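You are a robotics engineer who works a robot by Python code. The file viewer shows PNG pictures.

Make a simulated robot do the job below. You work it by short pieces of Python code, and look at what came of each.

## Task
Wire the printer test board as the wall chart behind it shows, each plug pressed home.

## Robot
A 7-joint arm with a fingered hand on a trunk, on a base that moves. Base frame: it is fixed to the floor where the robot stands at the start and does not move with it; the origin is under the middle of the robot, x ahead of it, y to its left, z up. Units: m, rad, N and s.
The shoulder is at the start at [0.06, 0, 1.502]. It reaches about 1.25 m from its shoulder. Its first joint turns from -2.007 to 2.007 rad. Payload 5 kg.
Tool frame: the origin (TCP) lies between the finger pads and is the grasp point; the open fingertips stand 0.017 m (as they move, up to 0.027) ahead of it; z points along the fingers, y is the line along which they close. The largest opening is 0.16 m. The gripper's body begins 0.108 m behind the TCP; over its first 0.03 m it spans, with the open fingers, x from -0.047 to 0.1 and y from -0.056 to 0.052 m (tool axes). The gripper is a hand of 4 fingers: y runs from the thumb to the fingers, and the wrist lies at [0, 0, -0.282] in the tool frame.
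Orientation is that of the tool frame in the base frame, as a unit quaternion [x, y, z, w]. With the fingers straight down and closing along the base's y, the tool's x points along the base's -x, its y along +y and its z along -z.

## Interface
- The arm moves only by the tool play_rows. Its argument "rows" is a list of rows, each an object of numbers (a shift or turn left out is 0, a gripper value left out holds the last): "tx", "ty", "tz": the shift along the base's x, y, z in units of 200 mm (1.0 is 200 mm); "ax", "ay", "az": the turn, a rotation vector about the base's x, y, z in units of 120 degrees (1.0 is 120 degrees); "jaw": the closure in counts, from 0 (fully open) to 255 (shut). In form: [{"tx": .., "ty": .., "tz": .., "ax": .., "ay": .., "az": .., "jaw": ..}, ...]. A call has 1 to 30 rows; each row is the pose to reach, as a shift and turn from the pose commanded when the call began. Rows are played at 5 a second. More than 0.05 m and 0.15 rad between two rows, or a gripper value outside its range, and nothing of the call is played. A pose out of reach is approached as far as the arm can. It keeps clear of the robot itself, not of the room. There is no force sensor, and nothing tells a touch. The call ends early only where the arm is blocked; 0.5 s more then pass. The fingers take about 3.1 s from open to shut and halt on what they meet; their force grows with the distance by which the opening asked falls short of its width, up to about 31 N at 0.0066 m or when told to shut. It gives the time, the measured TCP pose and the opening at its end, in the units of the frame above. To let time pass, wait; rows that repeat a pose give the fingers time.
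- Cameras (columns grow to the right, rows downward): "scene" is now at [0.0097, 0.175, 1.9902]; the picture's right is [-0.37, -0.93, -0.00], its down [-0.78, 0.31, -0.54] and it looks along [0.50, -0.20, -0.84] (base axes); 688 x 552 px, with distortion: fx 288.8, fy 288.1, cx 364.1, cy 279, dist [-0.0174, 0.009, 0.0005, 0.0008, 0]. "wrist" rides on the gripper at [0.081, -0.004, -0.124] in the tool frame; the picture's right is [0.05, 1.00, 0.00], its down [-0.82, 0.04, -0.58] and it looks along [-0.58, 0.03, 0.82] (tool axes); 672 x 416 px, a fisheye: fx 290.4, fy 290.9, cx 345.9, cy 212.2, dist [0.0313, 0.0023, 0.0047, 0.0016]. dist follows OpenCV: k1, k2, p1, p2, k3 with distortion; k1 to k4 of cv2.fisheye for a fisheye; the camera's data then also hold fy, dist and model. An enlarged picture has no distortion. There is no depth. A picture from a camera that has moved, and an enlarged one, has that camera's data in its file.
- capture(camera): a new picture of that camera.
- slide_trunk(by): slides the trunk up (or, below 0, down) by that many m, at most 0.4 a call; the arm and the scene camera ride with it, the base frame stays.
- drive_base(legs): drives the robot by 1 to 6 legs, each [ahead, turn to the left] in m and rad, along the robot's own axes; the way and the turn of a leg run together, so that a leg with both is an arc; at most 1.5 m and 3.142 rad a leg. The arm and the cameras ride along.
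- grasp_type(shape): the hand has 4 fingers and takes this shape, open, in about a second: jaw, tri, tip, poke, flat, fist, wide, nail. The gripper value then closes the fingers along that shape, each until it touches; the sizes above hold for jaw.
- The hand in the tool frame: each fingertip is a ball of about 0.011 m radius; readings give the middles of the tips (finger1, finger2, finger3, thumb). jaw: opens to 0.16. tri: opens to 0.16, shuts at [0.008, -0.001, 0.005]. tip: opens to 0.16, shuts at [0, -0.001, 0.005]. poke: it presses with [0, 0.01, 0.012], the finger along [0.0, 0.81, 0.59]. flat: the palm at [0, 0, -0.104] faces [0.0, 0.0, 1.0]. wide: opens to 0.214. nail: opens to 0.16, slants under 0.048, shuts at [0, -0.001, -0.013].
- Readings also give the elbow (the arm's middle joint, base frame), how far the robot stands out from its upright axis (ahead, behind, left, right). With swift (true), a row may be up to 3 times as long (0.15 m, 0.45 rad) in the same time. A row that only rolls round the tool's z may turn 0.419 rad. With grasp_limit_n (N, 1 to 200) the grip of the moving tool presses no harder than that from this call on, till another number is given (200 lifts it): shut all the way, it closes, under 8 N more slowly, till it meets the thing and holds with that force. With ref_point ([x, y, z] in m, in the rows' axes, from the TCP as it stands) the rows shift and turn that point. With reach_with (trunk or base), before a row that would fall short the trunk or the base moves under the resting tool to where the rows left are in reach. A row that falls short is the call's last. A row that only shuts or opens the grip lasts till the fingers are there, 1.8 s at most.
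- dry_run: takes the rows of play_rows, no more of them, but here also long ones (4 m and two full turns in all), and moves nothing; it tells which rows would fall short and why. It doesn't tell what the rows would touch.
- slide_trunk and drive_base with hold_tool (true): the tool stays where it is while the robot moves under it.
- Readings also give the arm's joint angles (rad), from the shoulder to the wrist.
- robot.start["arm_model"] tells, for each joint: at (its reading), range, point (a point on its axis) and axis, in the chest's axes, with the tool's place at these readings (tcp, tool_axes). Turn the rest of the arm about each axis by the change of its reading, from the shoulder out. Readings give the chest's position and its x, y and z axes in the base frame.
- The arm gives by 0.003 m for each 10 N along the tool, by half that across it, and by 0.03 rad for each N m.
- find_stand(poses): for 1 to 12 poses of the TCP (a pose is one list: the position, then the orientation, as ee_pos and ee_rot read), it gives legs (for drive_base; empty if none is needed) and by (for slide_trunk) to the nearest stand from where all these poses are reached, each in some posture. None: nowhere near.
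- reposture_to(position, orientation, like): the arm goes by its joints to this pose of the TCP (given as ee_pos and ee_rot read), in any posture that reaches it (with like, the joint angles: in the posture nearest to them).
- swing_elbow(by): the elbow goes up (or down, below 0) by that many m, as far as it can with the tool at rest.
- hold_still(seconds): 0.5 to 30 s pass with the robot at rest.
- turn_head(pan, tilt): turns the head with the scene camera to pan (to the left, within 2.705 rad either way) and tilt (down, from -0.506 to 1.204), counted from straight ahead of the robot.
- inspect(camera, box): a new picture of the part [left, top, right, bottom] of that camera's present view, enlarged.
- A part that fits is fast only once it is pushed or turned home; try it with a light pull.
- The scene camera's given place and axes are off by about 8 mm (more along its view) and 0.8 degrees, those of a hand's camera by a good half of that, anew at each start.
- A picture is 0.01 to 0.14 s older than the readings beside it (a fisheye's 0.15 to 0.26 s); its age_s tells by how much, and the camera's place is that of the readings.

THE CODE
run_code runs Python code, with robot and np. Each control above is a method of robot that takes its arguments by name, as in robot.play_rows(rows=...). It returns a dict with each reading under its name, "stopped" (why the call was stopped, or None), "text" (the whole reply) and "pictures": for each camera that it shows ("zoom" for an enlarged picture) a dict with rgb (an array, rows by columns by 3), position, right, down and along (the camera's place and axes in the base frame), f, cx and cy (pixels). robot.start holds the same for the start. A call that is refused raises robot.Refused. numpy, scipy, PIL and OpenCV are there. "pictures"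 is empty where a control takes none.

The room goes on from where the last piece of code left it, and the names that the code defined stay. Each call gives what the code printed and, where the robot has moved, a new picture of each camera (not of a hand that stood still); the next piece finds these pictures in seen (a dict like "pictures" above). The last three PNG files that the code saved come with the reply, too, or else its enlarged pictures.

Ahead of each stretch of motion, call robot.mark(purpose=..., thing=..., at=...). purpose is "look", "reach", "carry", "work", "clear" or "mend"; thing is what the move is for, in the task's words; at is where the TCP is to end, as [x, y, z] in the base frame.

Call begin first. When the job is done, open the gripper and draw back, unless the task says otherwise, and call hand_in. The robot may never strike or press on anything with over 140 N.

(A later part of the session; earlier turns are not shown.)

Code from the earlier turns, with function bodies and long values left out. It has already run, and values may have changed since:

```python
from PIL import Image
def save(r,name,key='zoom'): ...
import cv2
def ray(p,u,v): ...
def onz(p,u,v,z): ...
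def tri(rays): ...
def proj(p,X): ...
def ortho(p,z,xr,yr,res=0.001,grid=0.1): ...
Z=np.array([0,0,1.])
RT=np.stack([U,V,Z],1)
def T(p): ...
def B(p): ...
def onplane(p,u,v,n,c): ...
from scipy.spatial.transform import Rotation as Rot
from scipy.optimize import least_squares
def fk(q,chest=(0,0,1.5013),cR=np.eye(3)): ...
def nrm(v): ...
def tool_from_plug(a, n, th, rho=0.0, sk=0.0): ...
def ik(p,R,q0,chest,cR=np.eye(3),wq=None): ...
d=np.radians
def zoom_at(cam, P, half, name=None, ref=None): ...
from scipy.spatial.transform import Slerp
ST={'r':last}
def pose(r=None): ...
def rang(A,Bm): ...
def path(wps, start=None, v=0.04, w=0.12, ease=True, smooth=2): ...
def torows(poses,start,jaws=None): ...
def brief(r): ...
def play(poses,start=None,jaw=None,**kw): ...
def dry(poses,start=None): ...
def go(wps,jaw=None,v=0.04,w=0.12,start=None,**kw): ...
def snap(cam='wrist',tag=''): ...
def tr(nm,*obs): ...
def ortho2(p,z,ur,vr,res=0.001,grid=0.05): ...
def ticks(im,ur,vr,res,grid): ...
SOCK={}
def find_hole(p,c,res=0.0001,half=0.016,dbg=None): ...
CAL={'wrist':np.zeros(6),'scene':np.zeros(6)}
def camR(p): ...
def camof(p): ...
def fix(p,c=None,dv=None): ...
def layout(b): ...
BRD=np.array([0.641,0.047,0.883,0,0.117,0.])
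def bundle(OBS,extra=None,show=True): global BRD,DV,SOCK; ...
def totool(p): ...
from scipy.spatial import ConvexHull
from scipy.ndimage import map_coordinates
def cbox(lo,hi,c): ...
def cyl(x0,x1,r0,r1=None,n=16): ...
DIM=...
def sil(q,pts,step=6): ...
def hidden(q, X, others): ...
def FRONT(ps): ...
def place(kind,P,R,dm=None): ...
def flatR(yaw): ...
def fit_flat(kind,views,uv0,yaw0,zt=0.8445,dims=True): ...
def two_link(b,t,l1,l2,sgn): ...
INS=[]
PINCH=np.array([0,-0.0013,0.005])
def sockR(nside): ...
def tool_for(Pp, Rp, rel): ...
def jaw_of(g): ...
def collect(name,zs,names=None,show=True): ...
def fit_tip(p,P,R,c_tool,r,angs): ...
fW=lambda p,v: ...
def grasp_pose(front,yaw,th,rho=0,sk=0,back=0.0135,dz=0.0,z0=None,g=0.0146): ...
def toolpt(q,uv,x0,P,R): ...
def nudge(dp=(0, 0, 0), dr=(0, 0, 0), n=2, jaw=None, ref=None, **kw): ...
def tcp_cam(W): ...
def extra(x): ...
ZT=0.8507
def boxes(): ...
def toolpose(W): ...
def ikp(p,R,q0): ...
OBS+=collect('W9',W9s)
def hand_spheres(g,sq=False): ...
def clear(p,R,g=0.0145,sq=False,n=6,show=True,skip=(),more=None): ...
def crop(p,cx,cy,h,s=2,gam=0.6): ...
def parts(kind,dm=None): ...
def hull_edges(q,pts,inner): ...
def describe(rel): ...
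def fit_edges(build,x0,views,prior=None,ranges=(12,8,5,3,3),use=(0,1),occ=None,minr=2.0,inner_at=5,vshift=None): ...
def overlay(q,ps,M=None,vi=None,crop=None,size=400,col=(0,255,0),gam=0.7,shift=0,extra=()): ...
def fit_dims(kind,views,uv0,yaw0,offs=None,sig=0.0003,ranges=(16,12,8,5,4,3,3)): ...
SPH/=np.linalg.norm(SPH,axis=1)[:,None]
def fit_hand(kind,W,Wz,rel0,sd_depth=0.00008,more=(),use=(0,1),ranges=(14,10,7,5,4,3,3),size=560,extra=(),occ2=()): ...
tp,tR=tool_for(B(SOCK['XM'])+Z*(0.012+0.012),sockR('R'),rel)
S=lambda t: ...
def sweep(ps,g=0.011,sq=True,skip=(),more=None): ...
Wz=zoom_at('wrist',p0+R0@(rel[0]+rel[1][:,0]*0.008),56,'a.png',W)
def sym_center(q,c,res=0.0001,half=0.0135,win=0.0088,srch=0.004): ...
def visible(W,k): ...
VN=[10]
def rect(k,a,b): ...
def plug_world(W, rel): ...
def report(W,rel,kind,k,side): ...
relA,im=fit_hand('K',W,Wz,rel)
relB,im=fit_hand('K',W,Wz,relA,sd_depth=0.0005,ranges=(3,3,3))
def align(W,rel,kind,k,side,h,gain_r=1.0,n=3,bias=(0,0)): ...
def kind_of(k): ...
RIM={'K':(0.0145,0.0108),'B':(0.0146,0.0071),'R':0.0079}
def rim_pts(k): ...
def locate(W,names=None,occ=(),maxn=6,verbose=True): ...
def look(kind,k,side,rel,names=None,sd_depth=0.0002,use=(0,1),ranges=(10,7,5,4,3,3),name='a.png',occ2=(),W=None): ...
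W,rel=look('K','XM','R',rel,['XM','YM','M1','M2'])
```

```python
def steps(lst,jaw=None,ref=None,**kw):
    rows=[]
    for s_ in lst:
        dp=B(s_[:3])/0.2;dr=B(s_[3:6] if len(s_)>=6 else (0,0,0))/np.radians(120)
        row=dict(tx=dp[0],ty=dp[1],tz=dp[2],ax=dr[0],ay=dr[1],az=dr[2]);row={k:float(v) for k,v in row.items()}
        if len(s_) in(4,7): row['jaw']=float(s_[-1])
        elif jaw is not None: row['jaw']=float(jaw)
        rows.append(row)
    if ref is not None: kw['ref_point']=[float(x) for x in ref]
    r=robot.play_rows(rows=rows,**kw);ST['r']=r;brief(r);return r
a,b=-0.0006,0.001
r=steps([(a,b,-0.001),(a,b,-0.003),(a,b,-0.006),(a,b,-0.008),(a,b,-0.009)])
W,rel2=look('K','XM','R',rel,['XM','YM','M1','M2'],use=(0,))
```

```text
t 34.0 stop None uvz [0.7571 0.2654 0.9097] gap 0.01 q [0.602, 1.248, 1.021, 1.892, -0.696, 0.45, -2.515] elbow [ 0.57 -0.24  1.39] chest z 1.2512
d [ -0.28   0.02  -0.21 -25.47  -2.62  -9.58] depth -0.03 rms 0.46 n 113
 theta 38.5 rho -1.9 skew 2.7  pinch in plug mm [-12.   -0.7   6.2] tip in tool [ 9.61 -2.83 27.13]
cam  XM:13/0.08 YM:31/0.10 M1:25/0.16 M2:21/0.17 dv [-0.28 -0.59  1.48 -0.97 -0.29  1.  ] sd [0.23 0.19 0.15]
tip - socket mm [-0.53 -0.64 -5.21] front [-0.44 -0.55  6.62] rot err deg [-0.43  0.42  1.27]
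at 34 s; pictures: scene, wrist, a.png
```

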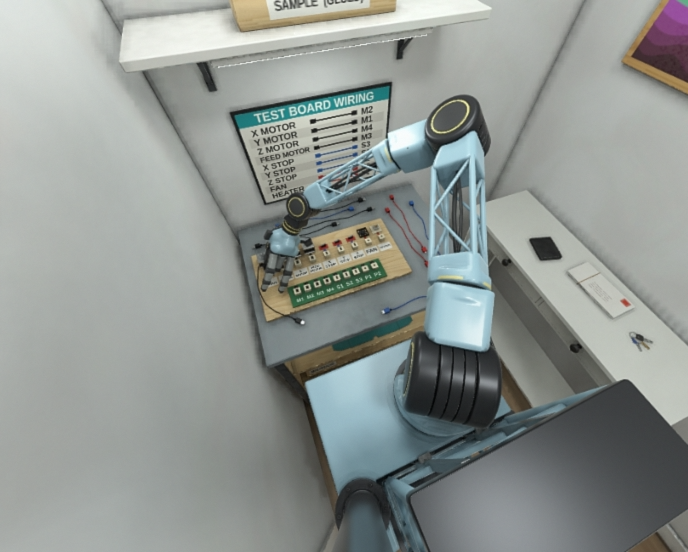

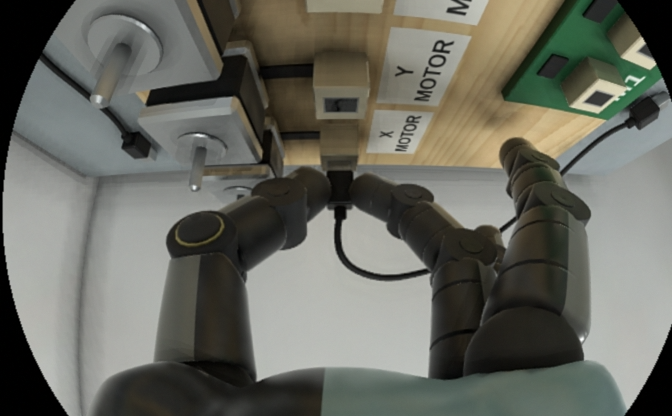

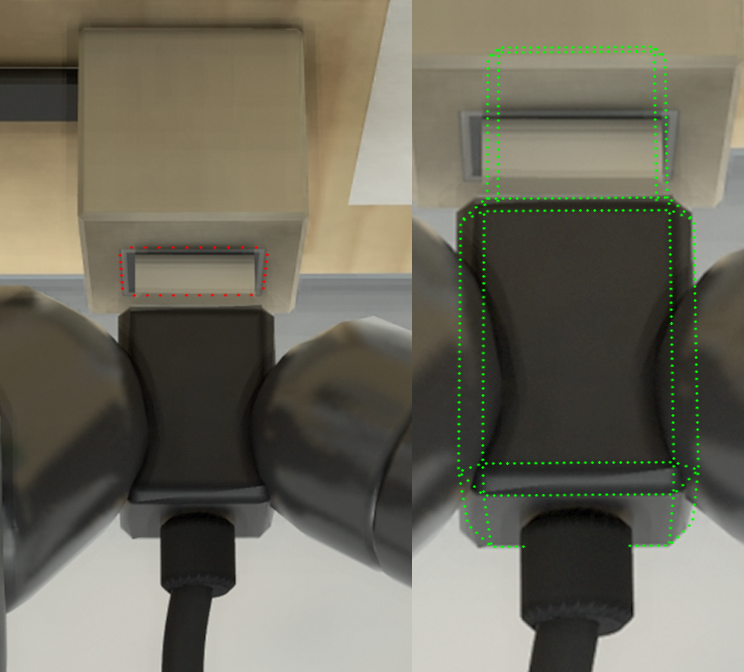

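```python
r=steps([(0.0002,0.0002,-0.003),(0.0002,0.0003,-0.006),(0.0002,0.0003,-0.008),(0.0002,0.0003,-0.0095)],jaw=255,grasp_limit_n=28)
print(r['fingertips'])
W,rel3=look('K','XM','R',rel2,['YM','M1','M2'],use=(0,))
```

```text
t 35.2 stop None uvz [0.7569 0.2649 0.903 ] gap 0.0107 q [0.597, 1.257, 1.012, 1.89, -0.702, 0.44, -2.517] elbow [ 0.57 -0.24  1.38] chest z 1.2512
[[0.0302, 0.0944, 0.0041], [0.0002, 0.0128, 0.0051], [-0.03, 0.0942, 0.0038], [-0.0003, -0.018, 0.0042]]
d [-0.39  0.91 -0.41 48.79  7.4  14.92] depth -0.14 rms 0.46 n 104
 theta 38.1 rho 0.8 skew 3.5  pinch in plug mm [-11.4   0.2   6.3] tip in tool [ 9.06 -2.57 26.74]
cam  YM:29/0.06 M1:20/0.08 M2:19/0.06 dv [-0.36 -0.71  0.66 -0.47 -1.38  1.94] sd [0.24 0.19 0.21]
tip - socket mm [ -0.35  -0.09 -11.38] front [-0.47 -0.09  0.45] rot err deg [ 0.04 -0.59 -1.65]
at 35 s; pictures: scene, wrist, a.png
```

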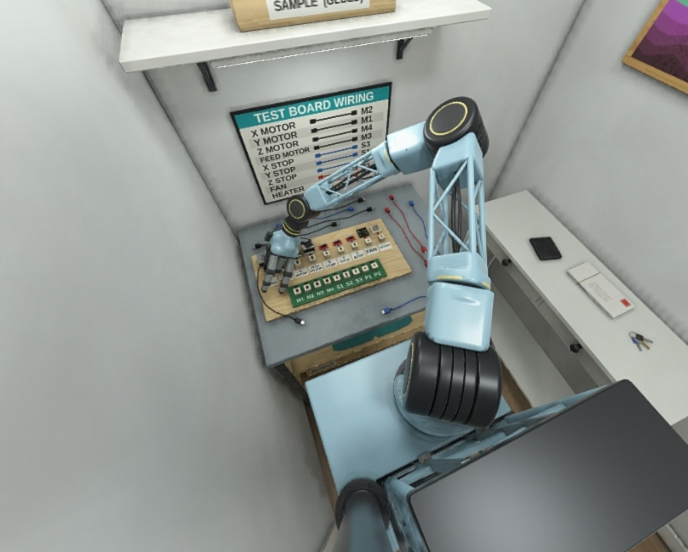

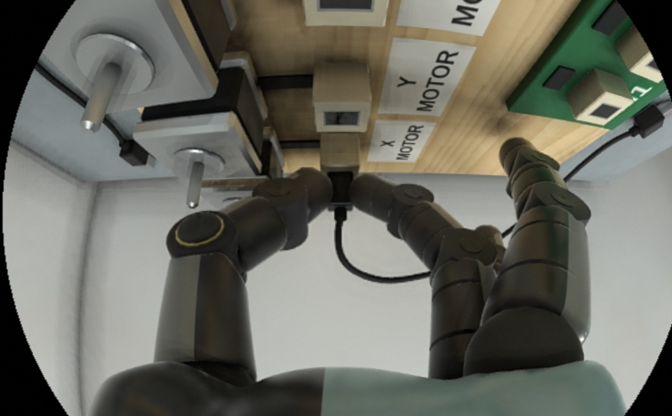

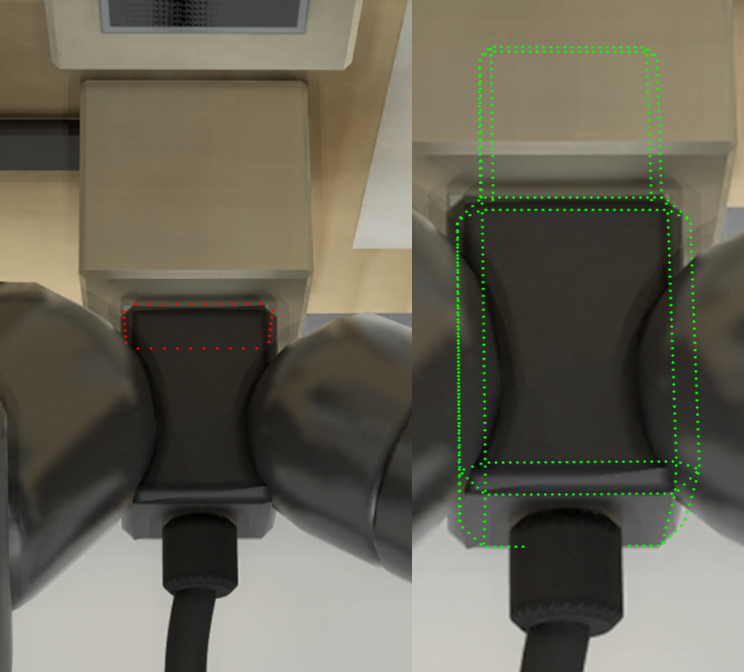

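```python
r=steps([(0,0,-0.0015),(0,0,-0.003),(0,0,-0.003)])
W,rel4=look('K','XM','R',rel2,['YM','M1','M2'],use=(0,),ranges=(6,4,3,3))
```

```text
t 36.1 stop None uvz [0.7568 0.2655 0.9032] gap 0.0109 q [0.593, 1.255, 1.009, 1.89, -0.703, 0.435, -2.512] elbow [ 0.57 -0.24  1.38] chest z 1.2514
d [-0.07  0.6  -0.21  0.18 41.69 19.61] depth -0.14 rms 0.74 n 101
 theta 36.1 rho -2.1 skew 3.7  pinch in plug mm [-11.8  -0.1   6.2] tip in tool [ 8.58 -2.64 27.28]
cam  YM:31/0.08 M1:22/0.11 M2:15/0.05 dv [ 0.25 -0.15  0.72 -0.2  -1.79  3.32] sd [0.23 0.19 0.22]
tip - socket mm [ -0.27   0.88 -12.04] front [-0.46  0.49 -0.21] rot err deg [ 1.88 -0.94  0.97]
at 36 s; pictures: scene, wrist, a.png
```

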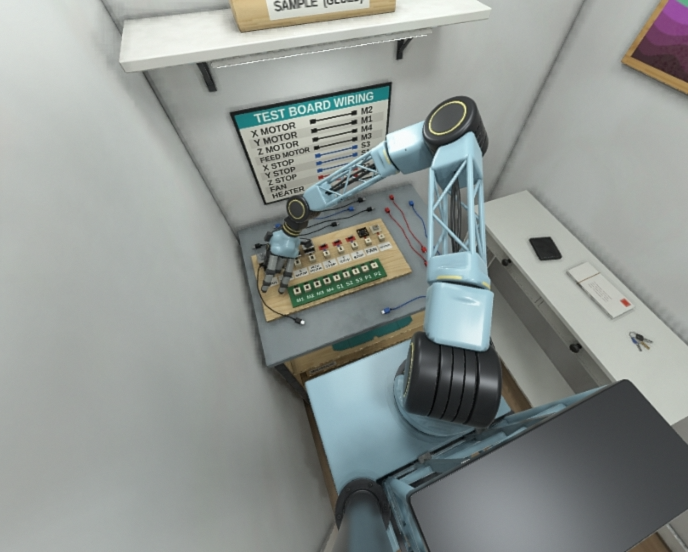

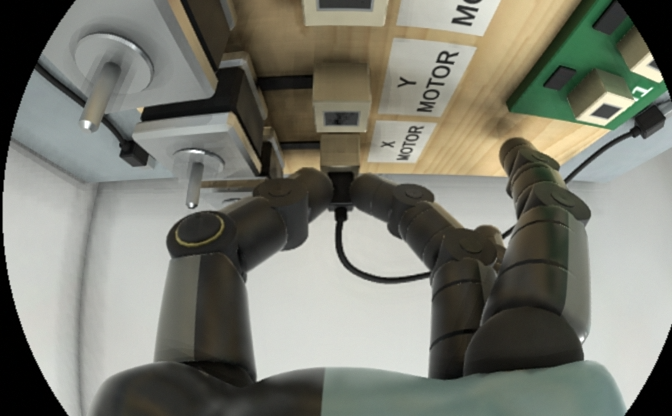

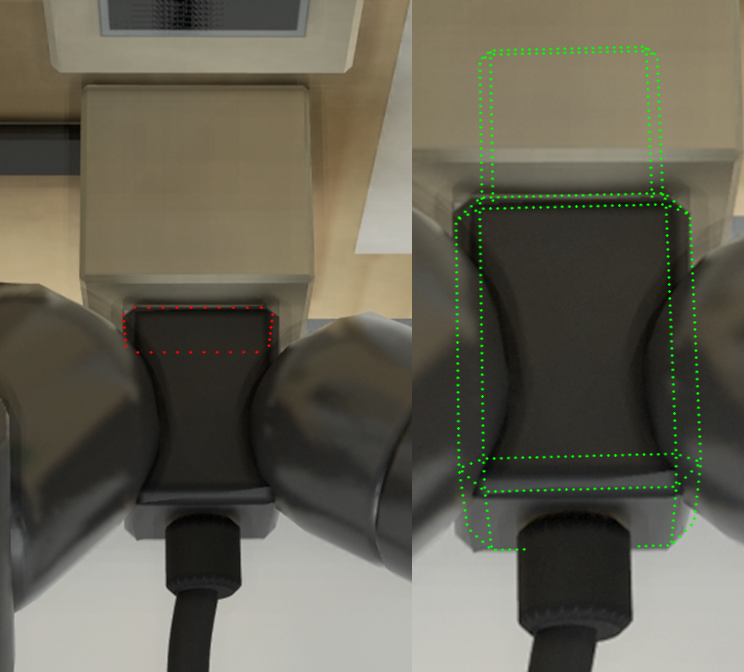

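```python
Wprev=W
r=steps([(0,0,0.004),(0,0,0.0069),(0,0,0.0069)])
W=snap();Wz=zoom_at('wrist',B(SOCK['XM'])+Z*0.005,56,None,W)
def sockview(W,Wz,k,s=2.2,w=420,h=560):
    c=proj(fix(Wz,None,W.get('dv')),B(SOCK[k])+Z*0.006);A=np.array([[s,0,w/2-s*c[0]],[0,s,h/2-s*c[1]]])
    return (255*(cv2.warpAffine(Wz['rgb'],A,(w,h),flags=cv2.INTER_CUBIC)/255.)**0.6).astype(np.uint8)
locate(W,['YM','M1','M2']);print(T(plug_world(W,rel2)[0])-SOCK['XM'],T(plug_world(Wprev,rel2)[0])-SOCK['XM'])
Image.fromarray(np.hstack([sockview(Wprev,Wprev['z'],'XM'),sockview(W,Wz,'XM')])).save('a.png')
```

```text
t 36.8 stop None uvz [0.7565 0.2655 0.9037] gap 0.0111 q [0.595, 1.255, 1.012, 1.89, -0.702, 0.44, -2.51] elbow [ 0.57 -0.24  1.38] chest z 1.2512
cam  YM:32/0.10 M1:24/0.03 M2:18/0.07 dv [-0.03 -0.54  0.87 -0.69 -1.03  0.98] sd [0.24 0.18 0.21]
[-0.0003  0.0002 -0.0006] [-0.0001  0.0001 -0.0007]
at 37 s; pictures: scene, wrist, a.png
```

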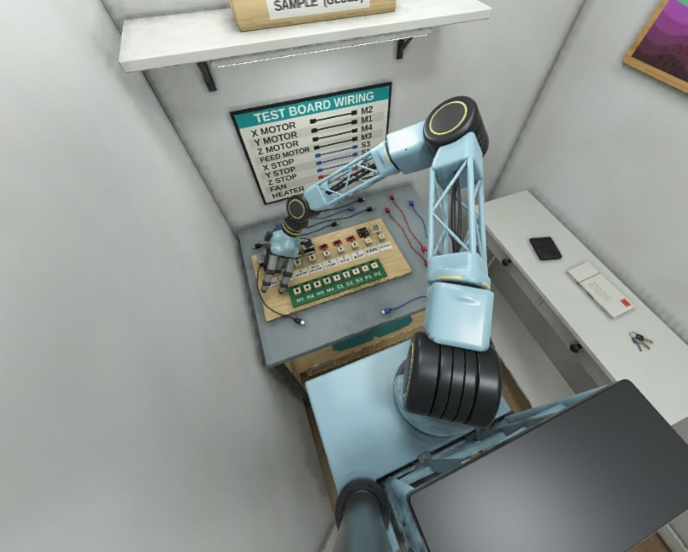

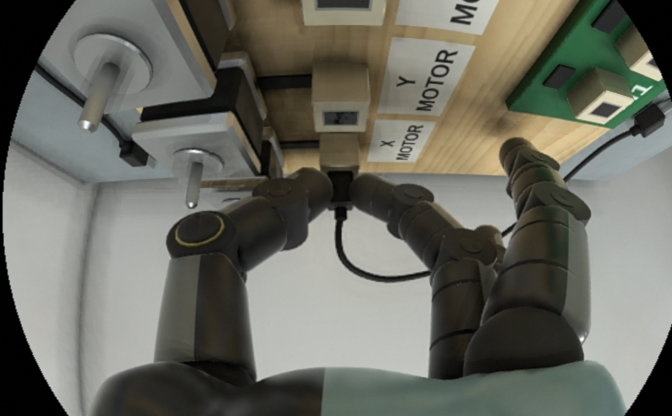

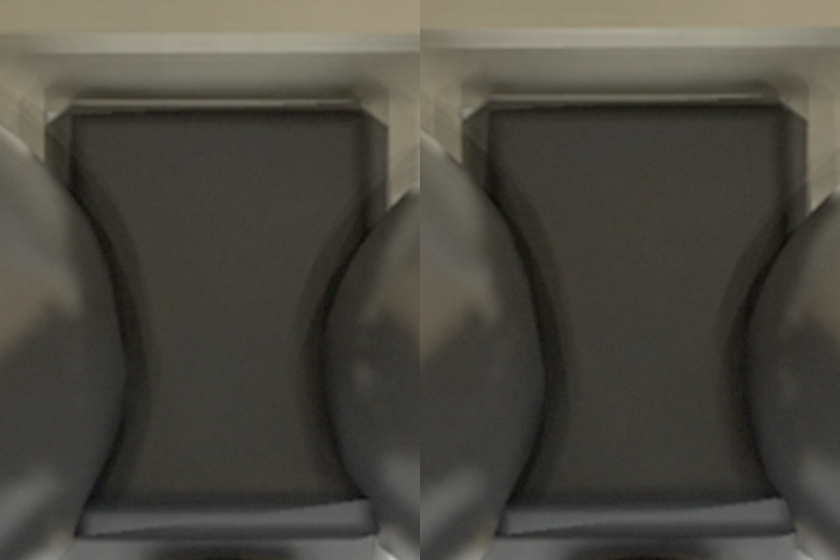

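```python
Wprev=W;Wprev['z']=Wz
r=steps([(0,0,0.0014),(0,0,0.0014)])
W=snap();Wz=zoom_at('wrist',B(SOCK['XM'])+Z*0.005,56,None,W)
locate(W,['YM','M1','M2']);print(T(plug_world(W,rel2)[0])-SOCK['XM'])
Image.fromarray(np.hstack([sockview(Wprev,Wprev['z'],'XM',h=300),sockview(W,Wz,'XM',h=300)])).save('a.png')
s=snap('scene'); sz=zoom_at('scene',B([0.56,0.2,0.86]),57,'b.png',s)
```

```text
t 37.3 stop None uvz [0.7575 0.2675 0.9033] gap 0.0108 q [0.595, 1.255, 1.014, 1.888, -0.7, 0.445, -2.51] elbow [ 0.57 -0.24  1.38] chest z 1.2513
cam  YM:25/0.09 M1:27/0.14 M2:18/0.05 dv [-0.2  -1.65  0.95 -0.5  -1.2   1.36] sd [0.25 0.19 0.21]
[-0.0002  0.0003 -0.0004]
at 37 s; pictures: scene, wrist, a.png, b.png
```

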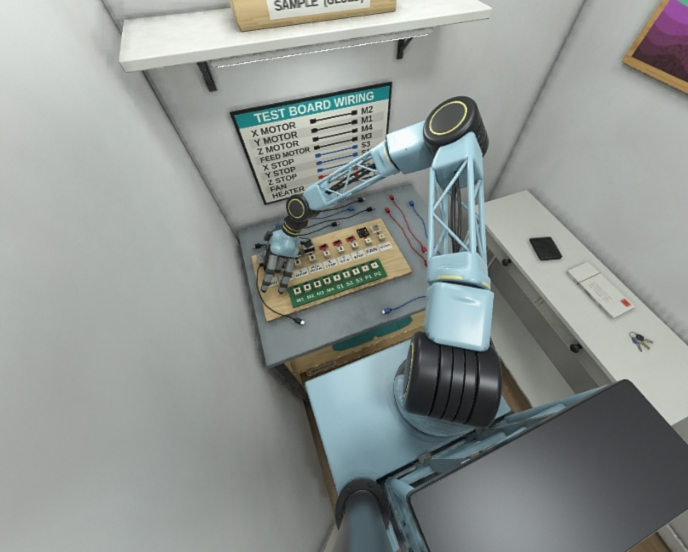

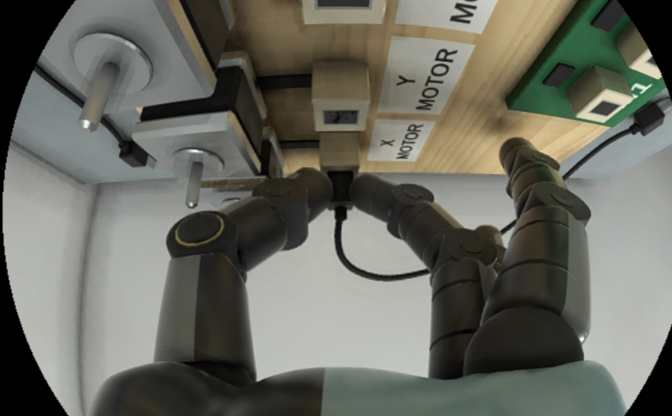

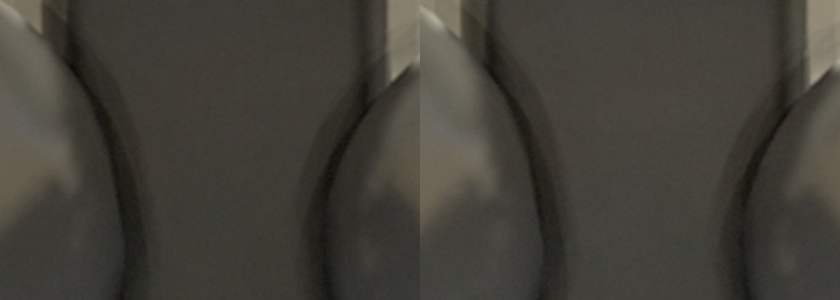

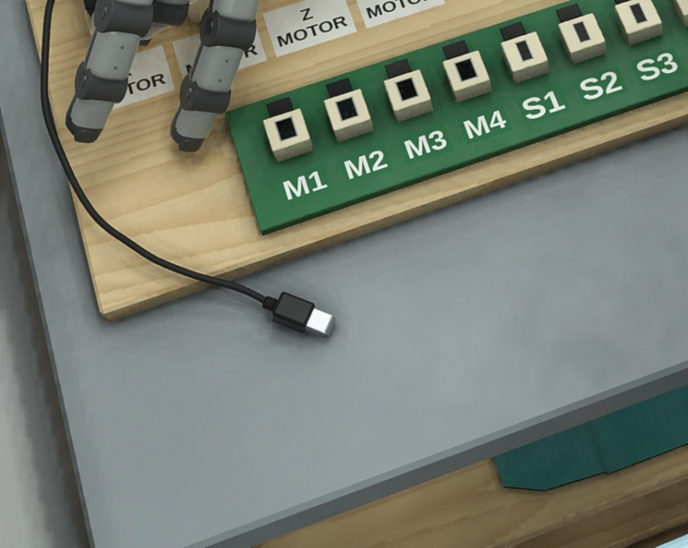

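```python
INS.append('XM')
p0,R0=pose()
back=-R0[:,2]
robot.mark(purpose='clear',thing='X MOTOR plug',at=list(p0+back*0.05+Z*0.03))
bt=T(back)
j=jaw_of(0.021)
r=steps([(0,0,-0.0015,j),(0,0,-0.0015,j),tuple(bt*0.008+[0,0,0.003])+(j,),tuple(bt*0.022+[0,0,0.01])+(j,),tuple(bt*0.04+[0,0,0.022])+(jaw_of(0.03),),tuple(bt*0.05+[0,0,0.03])+(jaw_of(0.03),)])
print(r['fingertips'])
W=snap();s=snap('scene'); sz=zoom_at('scene',B([0.64,0.24,0.87]),62,'b.png',s)
Wz=zoom_at('wrist',B(SOCK['XM'])+Z*0.005,56,'a.png',W)
```

```text
t 39.0 stop None uvz [0.7571 0.2362 0.9746] gap 0.0296 q [0.695, 1.183, 1.117, 1.923, -0.649, 0.546, -2.522] elbow [ 0.54 -0.27  1.42] chest z 1.2515
[[0.0298, 0.1232, -0.0131], [-0.0007, 0.0248, 0.0062], [-0.0302, 0.1221, -0.0129], [-0.0004, -0.0265, 0.0039]]
at 39 s; pictures: scene, wrist, b.png, a.png
```

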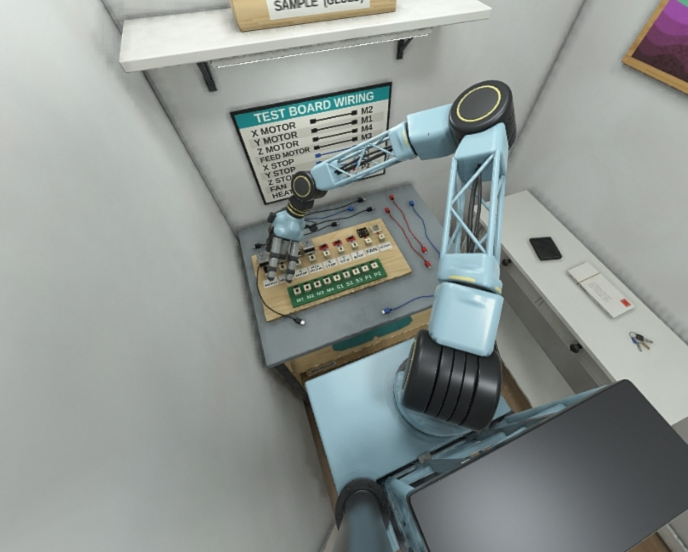

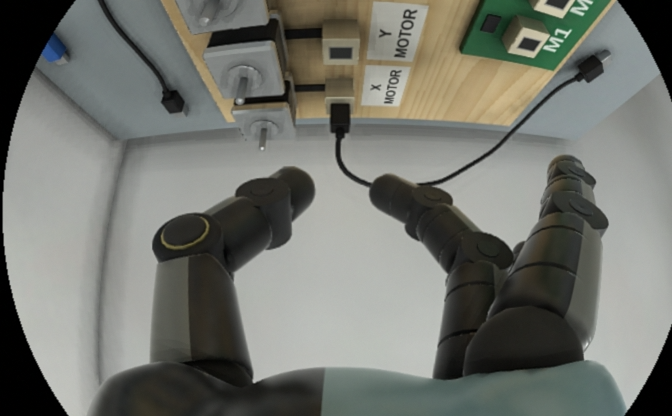

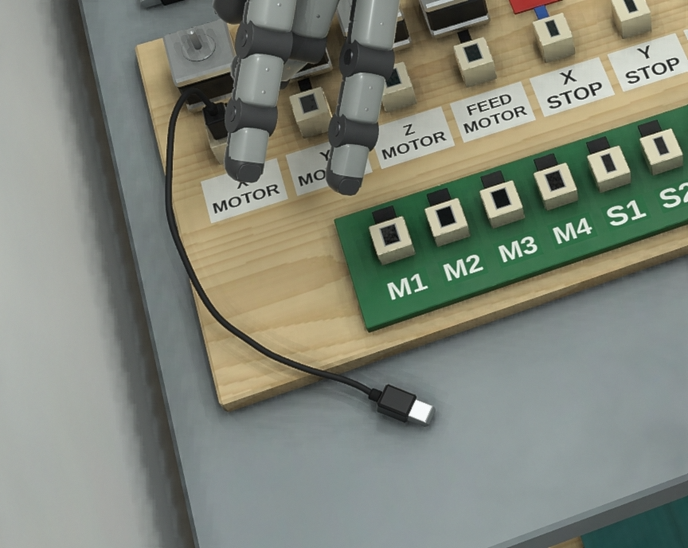

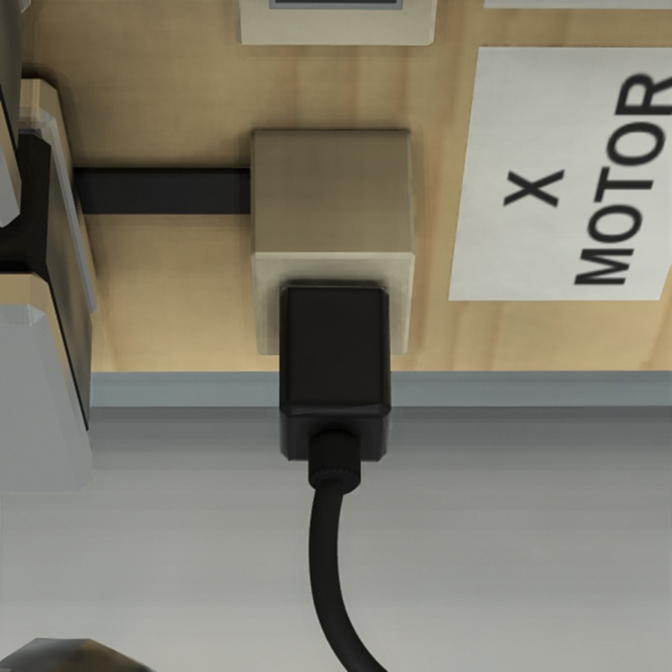

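```python
locate(W,['YM','M1','M2']);OBS+=W['obs'];OBS+=Wprev['obs']
qs=fix(sz)
def fit_lying(kind,views,front,yaw,z0=None,roll=0,pitch=0,sig=(0.01,0.0003,0.02,0.02),use=(0,1),ranges=(30,20,12,8,5,4,3),size=400):
    # x: u,v,z,yaw,pitch(tip down +),roll
    z0=ZT if z0 is None else z0
    def pr(x): return B(x[:3]),flatR(x[3])@Rot.from_rotvec([0,x[4],0]).as_matrix()@Rot.from_rotvec([x[5],0,0]).as_matrix()
    x0=np.array([front[0],front[1],z0+DIM[kind][2]/2,yaw,pitch,roll])
    x,sd,M,rms=fit_edges(lambda x:place(kind,*pr(x)),x0,views,prior=lambda x:np.r_[(x-x0)[:2]/sig[0],(x-x0)[2]/sig[1],(x-x0)[4]/sig[2],(x-x0)[5]/sig[3]],use=use,ranges=ranges)
    print('lying front',x[:3],'yaw,pitch,roll',np.round(np.degrees(x[3:]),1),'rms',round(rms,2))
    return x,pr(x),np.hstack([overlay(q,place(kind,*pr(x)),size=size) for q in views])
def guess(q,uv_front,uv_rear,z=None):
    z=(ZT+0.0142) if z is None else z
    a=T(onz(q,*uv_front,z));b=T(onz(q,*uv_rear,z));return a[:2],np.arctan2(*(a-b)[[1,0]])
Wl=zoom_at('wrist',B([0.55,0.2,0.86]),40,None,W)
x,PR,im=fit_lying('K',[qs,fix(Wl,None,W['dv'])],*guess(qs,(413,405),(385,394)));Image.fromarray(im).save('a.png')
Wc=zoom_at('wrist',B([1.03,0.355,0.9]),70,'b.png',W); sc=zoom_at('scene',B([1.03,0.355,0.95]),57,'c.png',s)
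```

```text
cam  YM:24/0.04 M1:28/0.15 M2:28/0.05 dv [ 0.03 -0.55  0.52 -0.73 -0.2   0.6 ] sd [0.34 0.28 0.25]
lying front [0.5361 0.2154 0.8576] yaw,pitch,roll [-127.4    1.7   -0.4] rms 0.65
at 39 s; pictures: a.png, b.png, c.png
```

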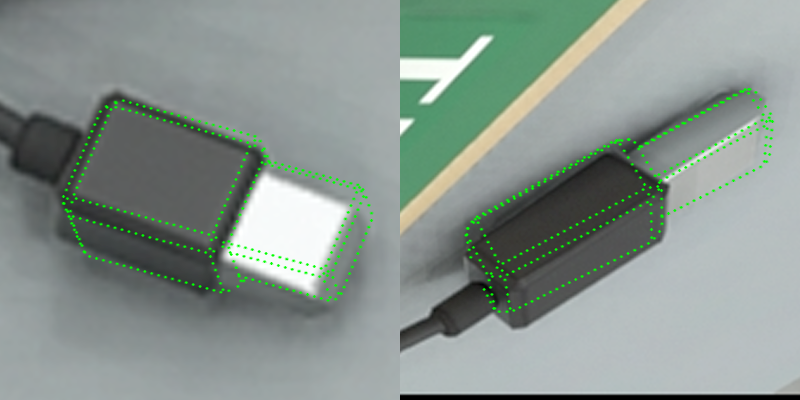

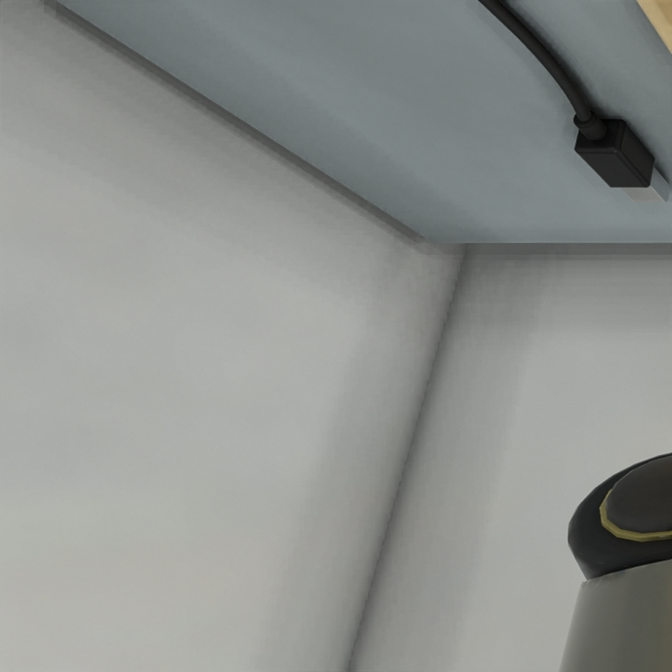

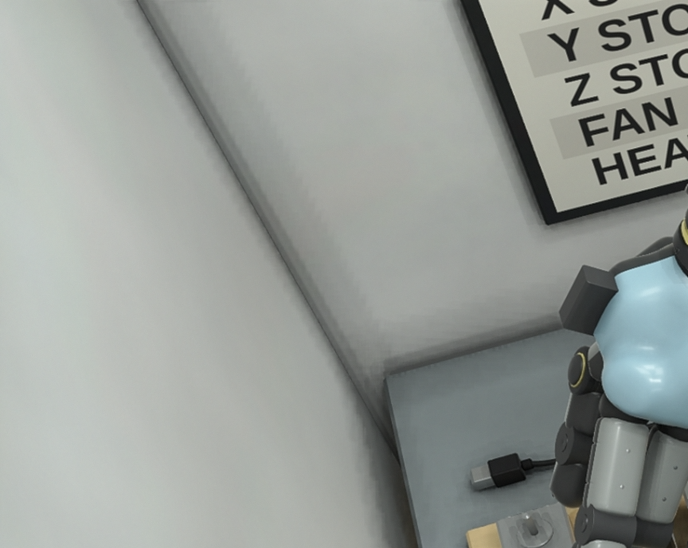

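```python
def vline(q,uvs):
    ds=[T(ray(q,*uv)[1])[:2] for uv in uvs];print(np.degrees([np.arctan2(x[1],x[0]) for x in ds]));return T(q['position'])[:2],nrm(np.mean([nrm(x) for x in ds],0))
o1,d1=vline(fix(Wc,None,W['dv']),[(467,243),(350,672)]);o2,d2=vline(fix(sc),[(138,0),(398,460)])
t=np.linalg.solve(np.c_[d1,-d2],o2-o1);print('corner',o1+d1*t[0])
print('table corner',T(onz(fix(Wc,None,W['dv']),427,242,ZT)),T(onz(fix(sc),386,376,ZT)),'left edge',T(onz(fix(sz),195,547,ZT)),T(onz(fix(sz),80,0,ZT)))
# wrist size from the head picture
P,R=toolpose(W);sw=zoom_at('scene',P-R[:,2]*0.24,57,'a.png',s)
print(proj(fix(sw),P-R[:,2]*0.282),np.linalg.norm(P-R[:,2]*0.282-sw['position'])/sw['f'])
```

```text
[44.5313 44.6514]
[11.6014 11.6092]
corner [1.042  0.3704]
table corner [1.0377 0.3485 0.8507] [1.0345 0.3482 0.8507] left edge [0.5028 0.3569 0.8507] [0.9357 0.3507 0.8507]
[359.9168 207.7981] 0.0005048325814787698
at 39 s; pictures: a.png
```

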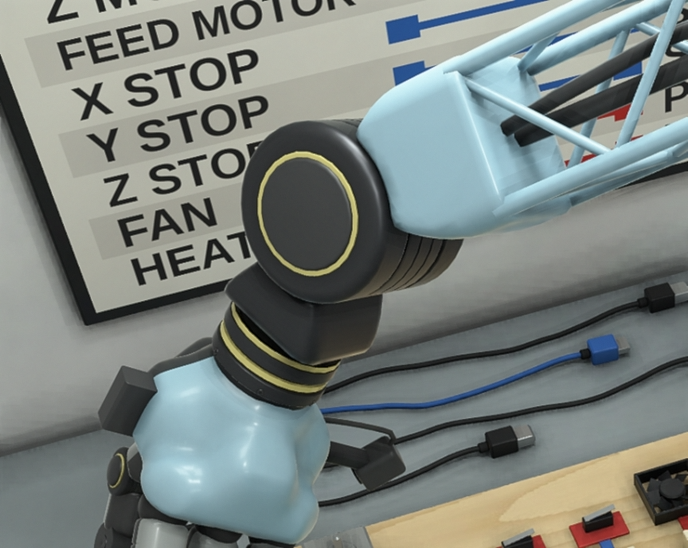

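```python
_bx2=boxes
def boxes():
    Bx=_bx2();Bx['leftwall']=([-1,0.371,0],[2,1,3]);Bx['backwall']=([1.035,-2,0],[2,2,3]);return Bx
bundle(OBS,extra,show=False);print(CAL['wrist']*1000,BRD)
gp,gR,Pp,Rp=grasp_pose(x[:2]+[0.001,0.001],x[3],d(88),0,0,back=0.010)
clear(gp,gR,0.024)
p2,R2,_,_=grasp_pose((0.495,0.2),d(-170),d(45),d(2.5),d(2));clear(p2,R2,0.026)
p0,R0=pose()
ps=path([((p0+gp)/2+Z*0.06+B([0,-0.02,0]),Slerp([0,1],Rot.from_matrix([R0,gR]))(0.6).as_matrix()),(gp+Z*0.05,gR),(gp+Z*0.022,gR)]);sweep(ps,0.03,False);dry(ps)
robot.mark(purpose='reach',thing='free plug of the X MOTOR lead',at=list(gp))
r=play(ps,jaw=jaw_of(0.024))
def look_lying(kind,x,name='a.png',z0=None,sig=(0.01,0.0003,0.02,0.02),ranges=(40,30,20,12,8,5,4,3),use=(0,1),do_loc=True):
    W=snap();Wz=zoom_at('wrist',B(x[:3])-flatR(x[3])[:,0]*0.005,60,None,W)
    if do_loc: locate(W)
    x2,PR,im=fit_lying(kind,[fix(Wz,None,W.get('dv'))],x[:2],x[3],z0=z0,roll=x[5],pitch=x[4],sig=sig,ranges=ranges,size=480,use=use)
    W['z']=Wz;Image.fromarray(np.hstack([cv2.resize(Wz['rgb'],(480,480),interpolation=cv2.INTER_AREA),im])).save(name)
    return W,x2
W,x=look_lying('K',x)
```

```text
[ 1.0754  4.0717 -4.7794 -0.0959  0.4989 -4.1274] [ 0.6395  0.0514  0.8873 -0.0085  0.117  -0.    ]
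   [(-1.6, 'thd', 'board'), (0.2, 'thtip', 'table'), (0.4, 'f2tip', 'table'), (4.3, 'thdip', 'pcb'), (19.8, 'f3tip', 'table'), (22.1, 'f1tip', 'table')]
   [(-0.1, 'thtip', 'table'), (0.5, 'f3tip', 'table'), (2.9, 'f2tip', 'table'), (8.7, 'f3pip', 'board'), (19.6, 'thpip', 'board'), (24.4, 'thpip', 'pcb')]
  min clearance [((9.7, 'thtip', 'board'), 10), ((20.3, 'thtip', 'board'), 9), ((36.9, 'f3tip', 'leftwall'), 8)]
every row is in reach
fingertips at the last pose, as now bent (base frame): [[0.473, 0.189, 0.904], [0.56, 0.135, 0.884], [0.519, 0.228, 0.901], [0.594, 0.096, 0.886]]
t 41.7 stop None uvz [0.5455 0.2209 0.8895] gap 0.0239 q [-0.058, 0.742, 0.52, 2.313, -1.105, 0.403, -0.946] elbow [0.51 0.04 1.59] chest z 1.252
 err mm [ 2.9 -4.2 -0.3] rot [0.0013 0.0024 0.0002]
cam  M2:32/0.17 M3:24/0.05 S1:16/0.03 ZM:15/0.09 dv [ 1.03 -0.05 -1.06 -3.47  1.73 -1.05] sd [0.16 0.19 0.28]
lying front [0.5349 0.2144 0.8602] yaw,pitch,roll [-130.4    9.8    6.2] rms 0.97
at 42 s; pictures: scene, wrist, a.png
```

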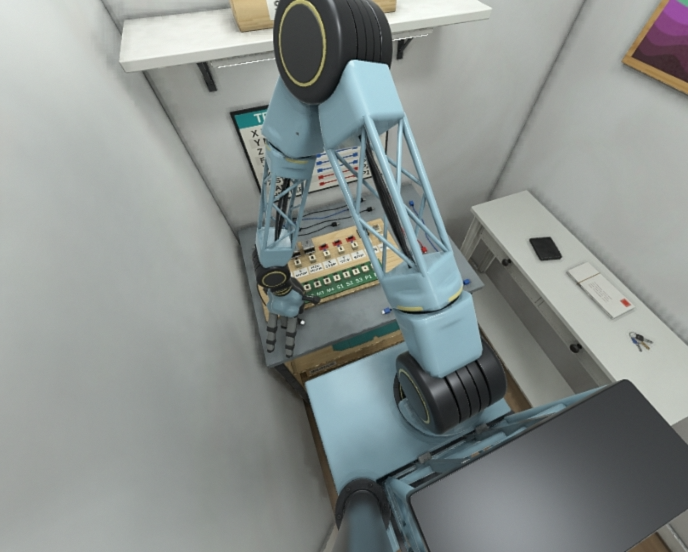

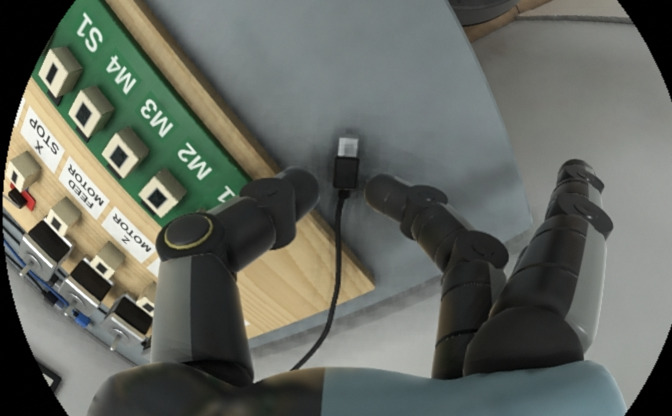

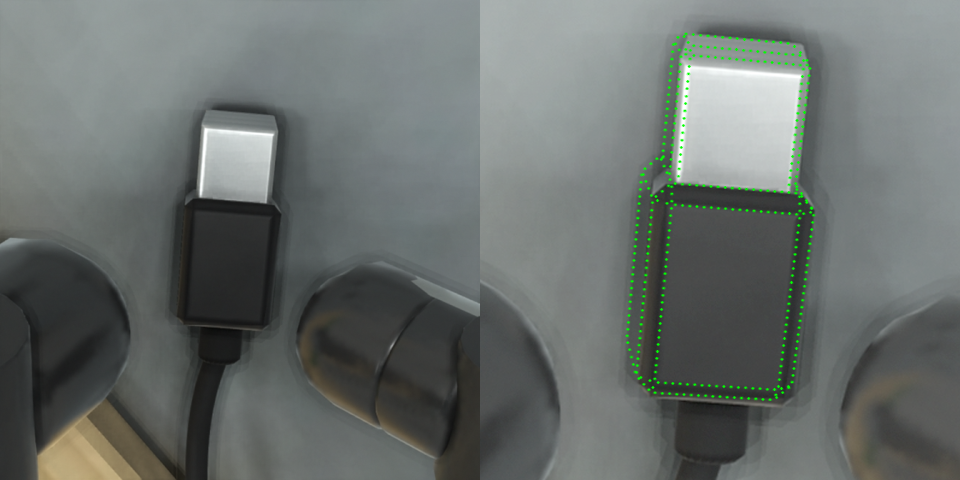

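```python
def true_tool(W): return plug_world(W,(np.zeros(3),np.eye(3)))
FLAT=(0.01,0.0001,0.001,0.001)
x[4:]=0
W,x=look_lying('K',x,sig=FLAT,ranges=(20,12,8,5,4,3))
gp,gR,Pp,Rp=grasp_pose(x[:2],x[3],d(88),0,0,back=0.009,dz=0.001)
clear(gp,gR,0.022)
def to_pose(W,gp,gR):
    P,R=true_tool(W); return T(gp-P),T(Rot.from_matrix(gR@R.T).as_rotvec())
dp,dr=to_pose(W,gp,gR);print(dp,dr)
j=jaw_of(0.02)
r=steps([(*(dp*[0.8,0.8,0.3]),*(dr*0.7),j),(*(dp*[1,1,0.65]),*dr,j),(*(dp*[1,1,0.9]),*dr,j),(*dp,*dr,j),(*dp,*dr,jaw_of(0.006)),(*dp,*dr,jaw_of(0.006))],grasp_limit_n=10)
print(r['fingertips'])
W=snap();P,R=toolpose(W);Wz=zoom_at('wrist',P+R@PINCH,60,'a.png',W);print(T(P),T(gp))
```

```text
cam  M2:27/0.24 M3:18/0.03 M4:16/0.04 S1:15/0.02 ZM:17/0.11 dv [ 1.07  0.16 -0.68 -2.73  0.09  0.16] sd [0.15 0.18 0.25]
lying front [0.5361 0.2164 0.858 ] yaw,pitch,roll [-128.9    0.1   -0. ] rms 0.79
   [(1.2, 'thd', 'board'), (1.2, 'thtip', 'table'), (1.4, 'f2tip', 'table'), (7.0, 'thdip', 'pcb'), (20.8, 'f3tip', 'table'), (23.1, 'f1tip', 'table')]
[-0.0014  0.0014 -0.0221] [-0.0011  0.0004 -0.0259]
t 43.4 stop None uvz [0.5417 0.2254 0.8687] gap 0.0128 q [-0.12, 0.775, 0.454, 2.302, -1.162, 0.36, -0.86] elbow [0.52 0.07 1.58] chest z 1.2519
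[[0.0296, 0.1236, -0.012], [-0.0007, 0.0152, 0.0065], [-0.0301, 0.1197, -0.0104], [0.0002, -0.0187, 0.0037]]
[0.5422 0.225  0.8687] [0.5411 0.2242 0.8688]
at 43 s; pictures: scene, wrist, a.png
```

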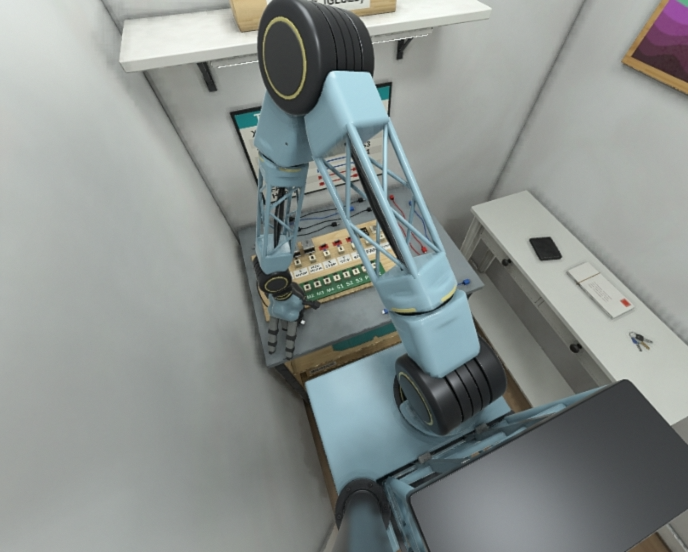

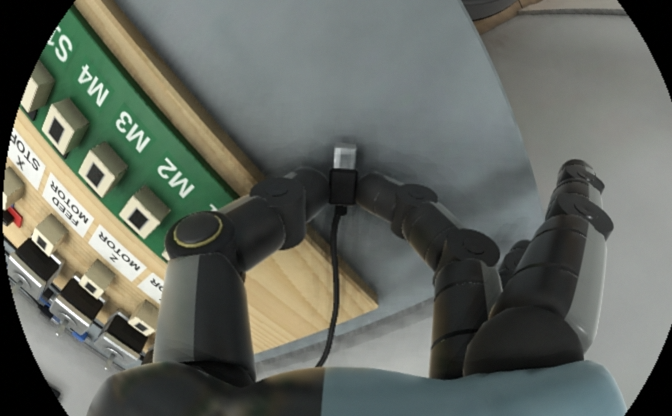

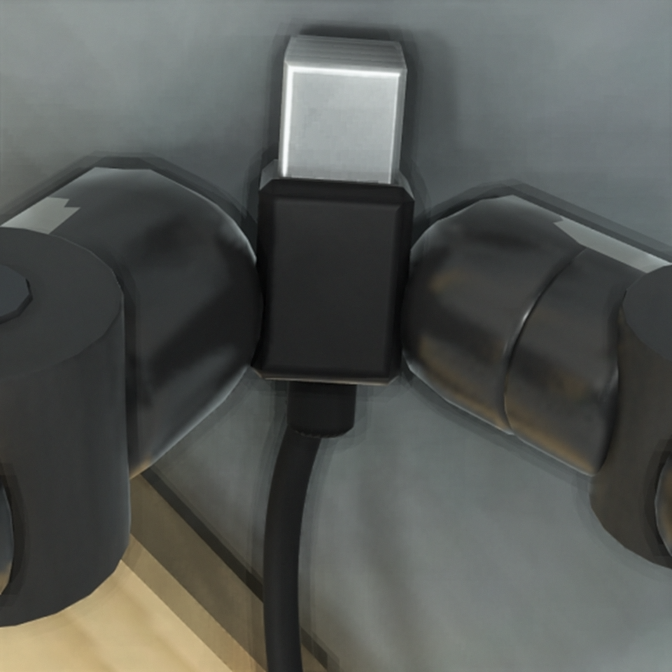

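```python
robot.mark(purpose='work',thing='turn the free black plug away from the wall',at=list(B([0.517,0.21,0.869])))
fr,yw=(0.508,0.208),d(-170)
p1,R1,_,_=grasp_pose(fr,yw,d(88),0,0,back=0.010,dz=0.001)
start=(gp,gR)
ps=path([((gp+p1)/2+Z*0.003,Slerp([0,1],Rot.from_matrix([gR,R1]))(0.5).as_matrix()),(p1,R1)],start,v=0.02,w=0.14)
sweep(ps,0.012,True)
n1=len(ps)
ps2=[(p1,R1),(p1,R1)]
for th in np.linspace(88,46,8)[1:]:
    f=(88-th)/42;p,R,_,_=grasp_pose(fr,yw,d(th),d(2.5*f),d(1*f),back=0.010+0.004*f,dz=0.001+0.004*f,g=0.024);ps2.append((p,R))
sweep(ps2,0.026,False);dry(ps+ps2,start)
r=play(ps+ps2,start,jaw=[None]*n1+[jaw_of(0.026)]*len(ps2));print(r['fingertips'])
x=np.array([fr[0],fr[1],ZT+0.007,yw,0,0]);W,x=look_lying('K',x,sig=FLAT)
```

```text
min clearance [((1.2, 'thtip', 'table'), 7), ((1.7, 'thtip', 'table'), 6), ((2.0, 'thtip', 'table'), 0)]
  min clearance [((1.2, 'thtip', 'table'), 0), ((1.2, 'thtip', 'table'), 1), ((1.8, 'thtip', 'table'), 2)]
every row is in reach
fingertips at the last pose, as now bent (base frame): [[0.548, 0.229, 0.905], [0.554, 0.124, 0.868], [0.59, 0.228, 0.863], [0.555, 0.09, 0.869]]
t 48.3 stop None uvz [0.5272 0.2131 0.8731] gap 0.0256 q [0.159, 1.145, 0.7, 1.862, -0.433, 1.136, -0.935] elbow [ 0.62 -0.05  1.43] chest z 1.2526
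 err mm [2.1 1.3 0.4] rot [-0.0002  0.0035 -0.0001]
[[0.0307, 0.1224, -0.0121], [0.0005, 0.0238, 0.006], [-0.0299, 0.1249, -0.0141], [0.0003, -0.026, 0.0036]]
cam  M4:20/0.13 S1:24/0.13 dv [ 0.74 -1.58 -0.37  0.48 -0.24  1.61] sd [0.36 0.44 0.5 ]
lying front [0.5058 0.2035 0.8578] yaw,pitch,roll [-144.3   -0.     0. ] rms 0.88
at 48 s; pictures: scene, wrist, a.png
```

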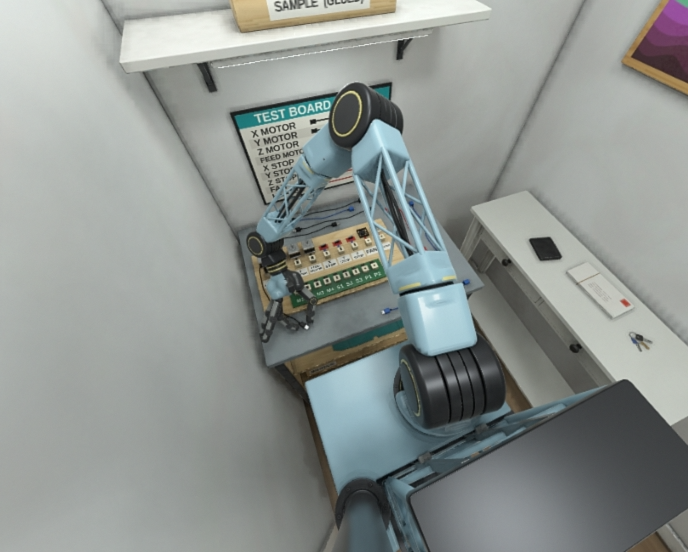

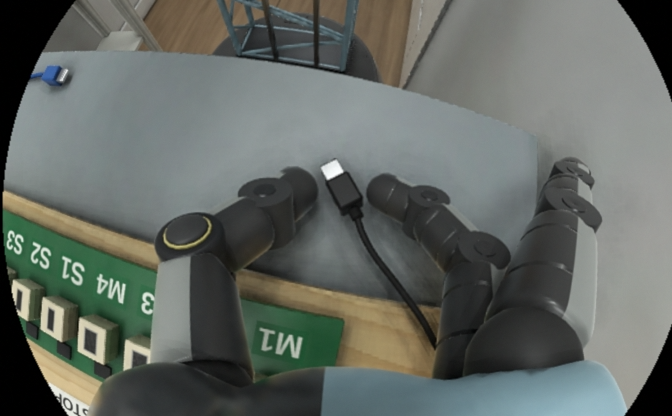

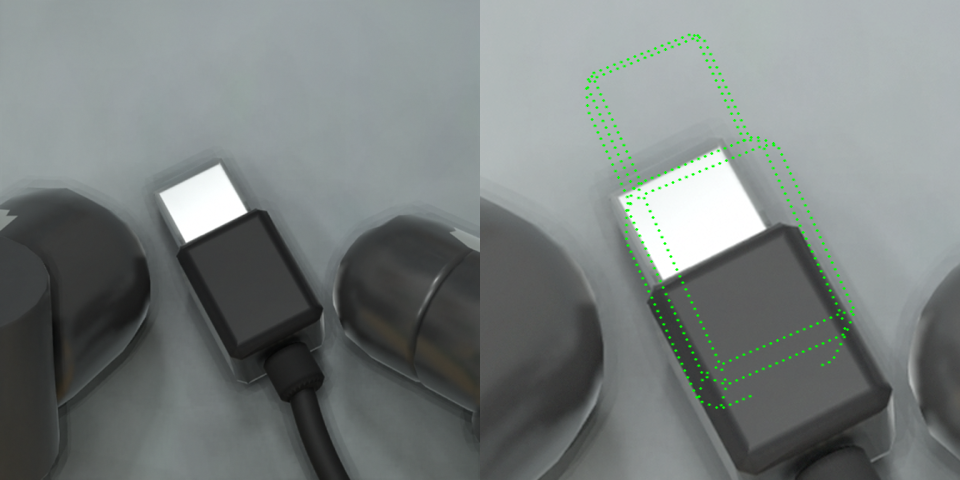

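```python
q=fix(W['z'],None,W['dv']);k=672/480
fr,yw=guess(q,(222*k,226*k),(277*k,343*k));x=np.array([*fr,ZT+0.007,yw,0,0]);W,x=look_lying('K',x,sig=FLAT,ranges=(20,12,8,5,4,3))
for th,rho,sk in[(47,3,7),(49,3,6),(50,2,6),(50,3,8)]:
    gp,gR,Pp,Rp=grasp_pose(x[:2],x[3],d(th),d(rho),d(sk),back=0.0138);print(th,rho,sk);clear(gp,gR,0.024,n=5)
    rel=(gR.T@(Pp-gp),gR.T@Rp);clear(*tool_for(B(SOCK['M2']),sockR('R'),rel),0.011,True,n=5)
```

```text
cam  M4:20/0.20 S1:26/0.15 dv [ 0.81 -1.69 -0.39  0.44 -0.35  1.35] sd [0.36 0.44 0.51]
lying front [0.5135 0.2073 0.8578] yaw,pitch,roll [-139.9    0.    -0.1] rms 0.89
47 3 7
   [(-5.9, 'wj', 'leftwall'), (-0.1, 'thtip', 'table'), (3.0, 'f3tip', 'table'), (3.2, 'f2tip', 'table'), (7.0, 'thdip', 'board')]
   [(1.3, 'thtip', 'M2'), (5.9, 'f2tip', 'M2'), (10.9, 'thtip', 'M3'), (14.4, 'f2tip', 'M3'), (15.2, 'thtip', 'pcb')]
49 3 6
   [(-4.4, 'wj', 'leftwall'), (-0.1, 'thtip', 'table'), (3.1, 'f2tip', 'table'), (4.2, 'f3tip', 'table'), (7.1, 'thdip', 'board')]
   [(1.5, 'thtip', 'M2'), (5.6, 'f2tip', 'M2'), (11.0, 'thtip', 'M3'), (14.2, 'f2tip', 'M3'), (15.4, 'thtip', 'pcb')]
50 2 6
   [(-5.2, 'wj', 'leftwall'), (0.0, 'thtip', 'table'), (2.3, 'f2tip', 'table'), (2.3, 'f3tip', 'table'), (7.5, 'thdip', 'board')]
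   [(1.5, 'thtip', 'M2'), (5.6, 'f2tip', 'M2'), (11.0, 'thtip', 'M3'), (13.5, 'cam', 'S3'), (14.7, 'cam', 'S2')]
50 3 8
   [(-0.1, 'thtip', 'table'), (3.1, 'f2tip', 'table'), (3.6, 'wj', 'leftwall'), (4.8, 'f3tip', 'table'), (8.1, 'thdip', 'board')]
   [(0.9, 'thtip', 'M2'), (6.1, 'f2tip', 'M2'), (10.7, 'thtip', 'M3'), (12.8, 'cam', 'S3'), (14.1, 'cam', 'S2')]
at 48 s; pictures: a.png
```

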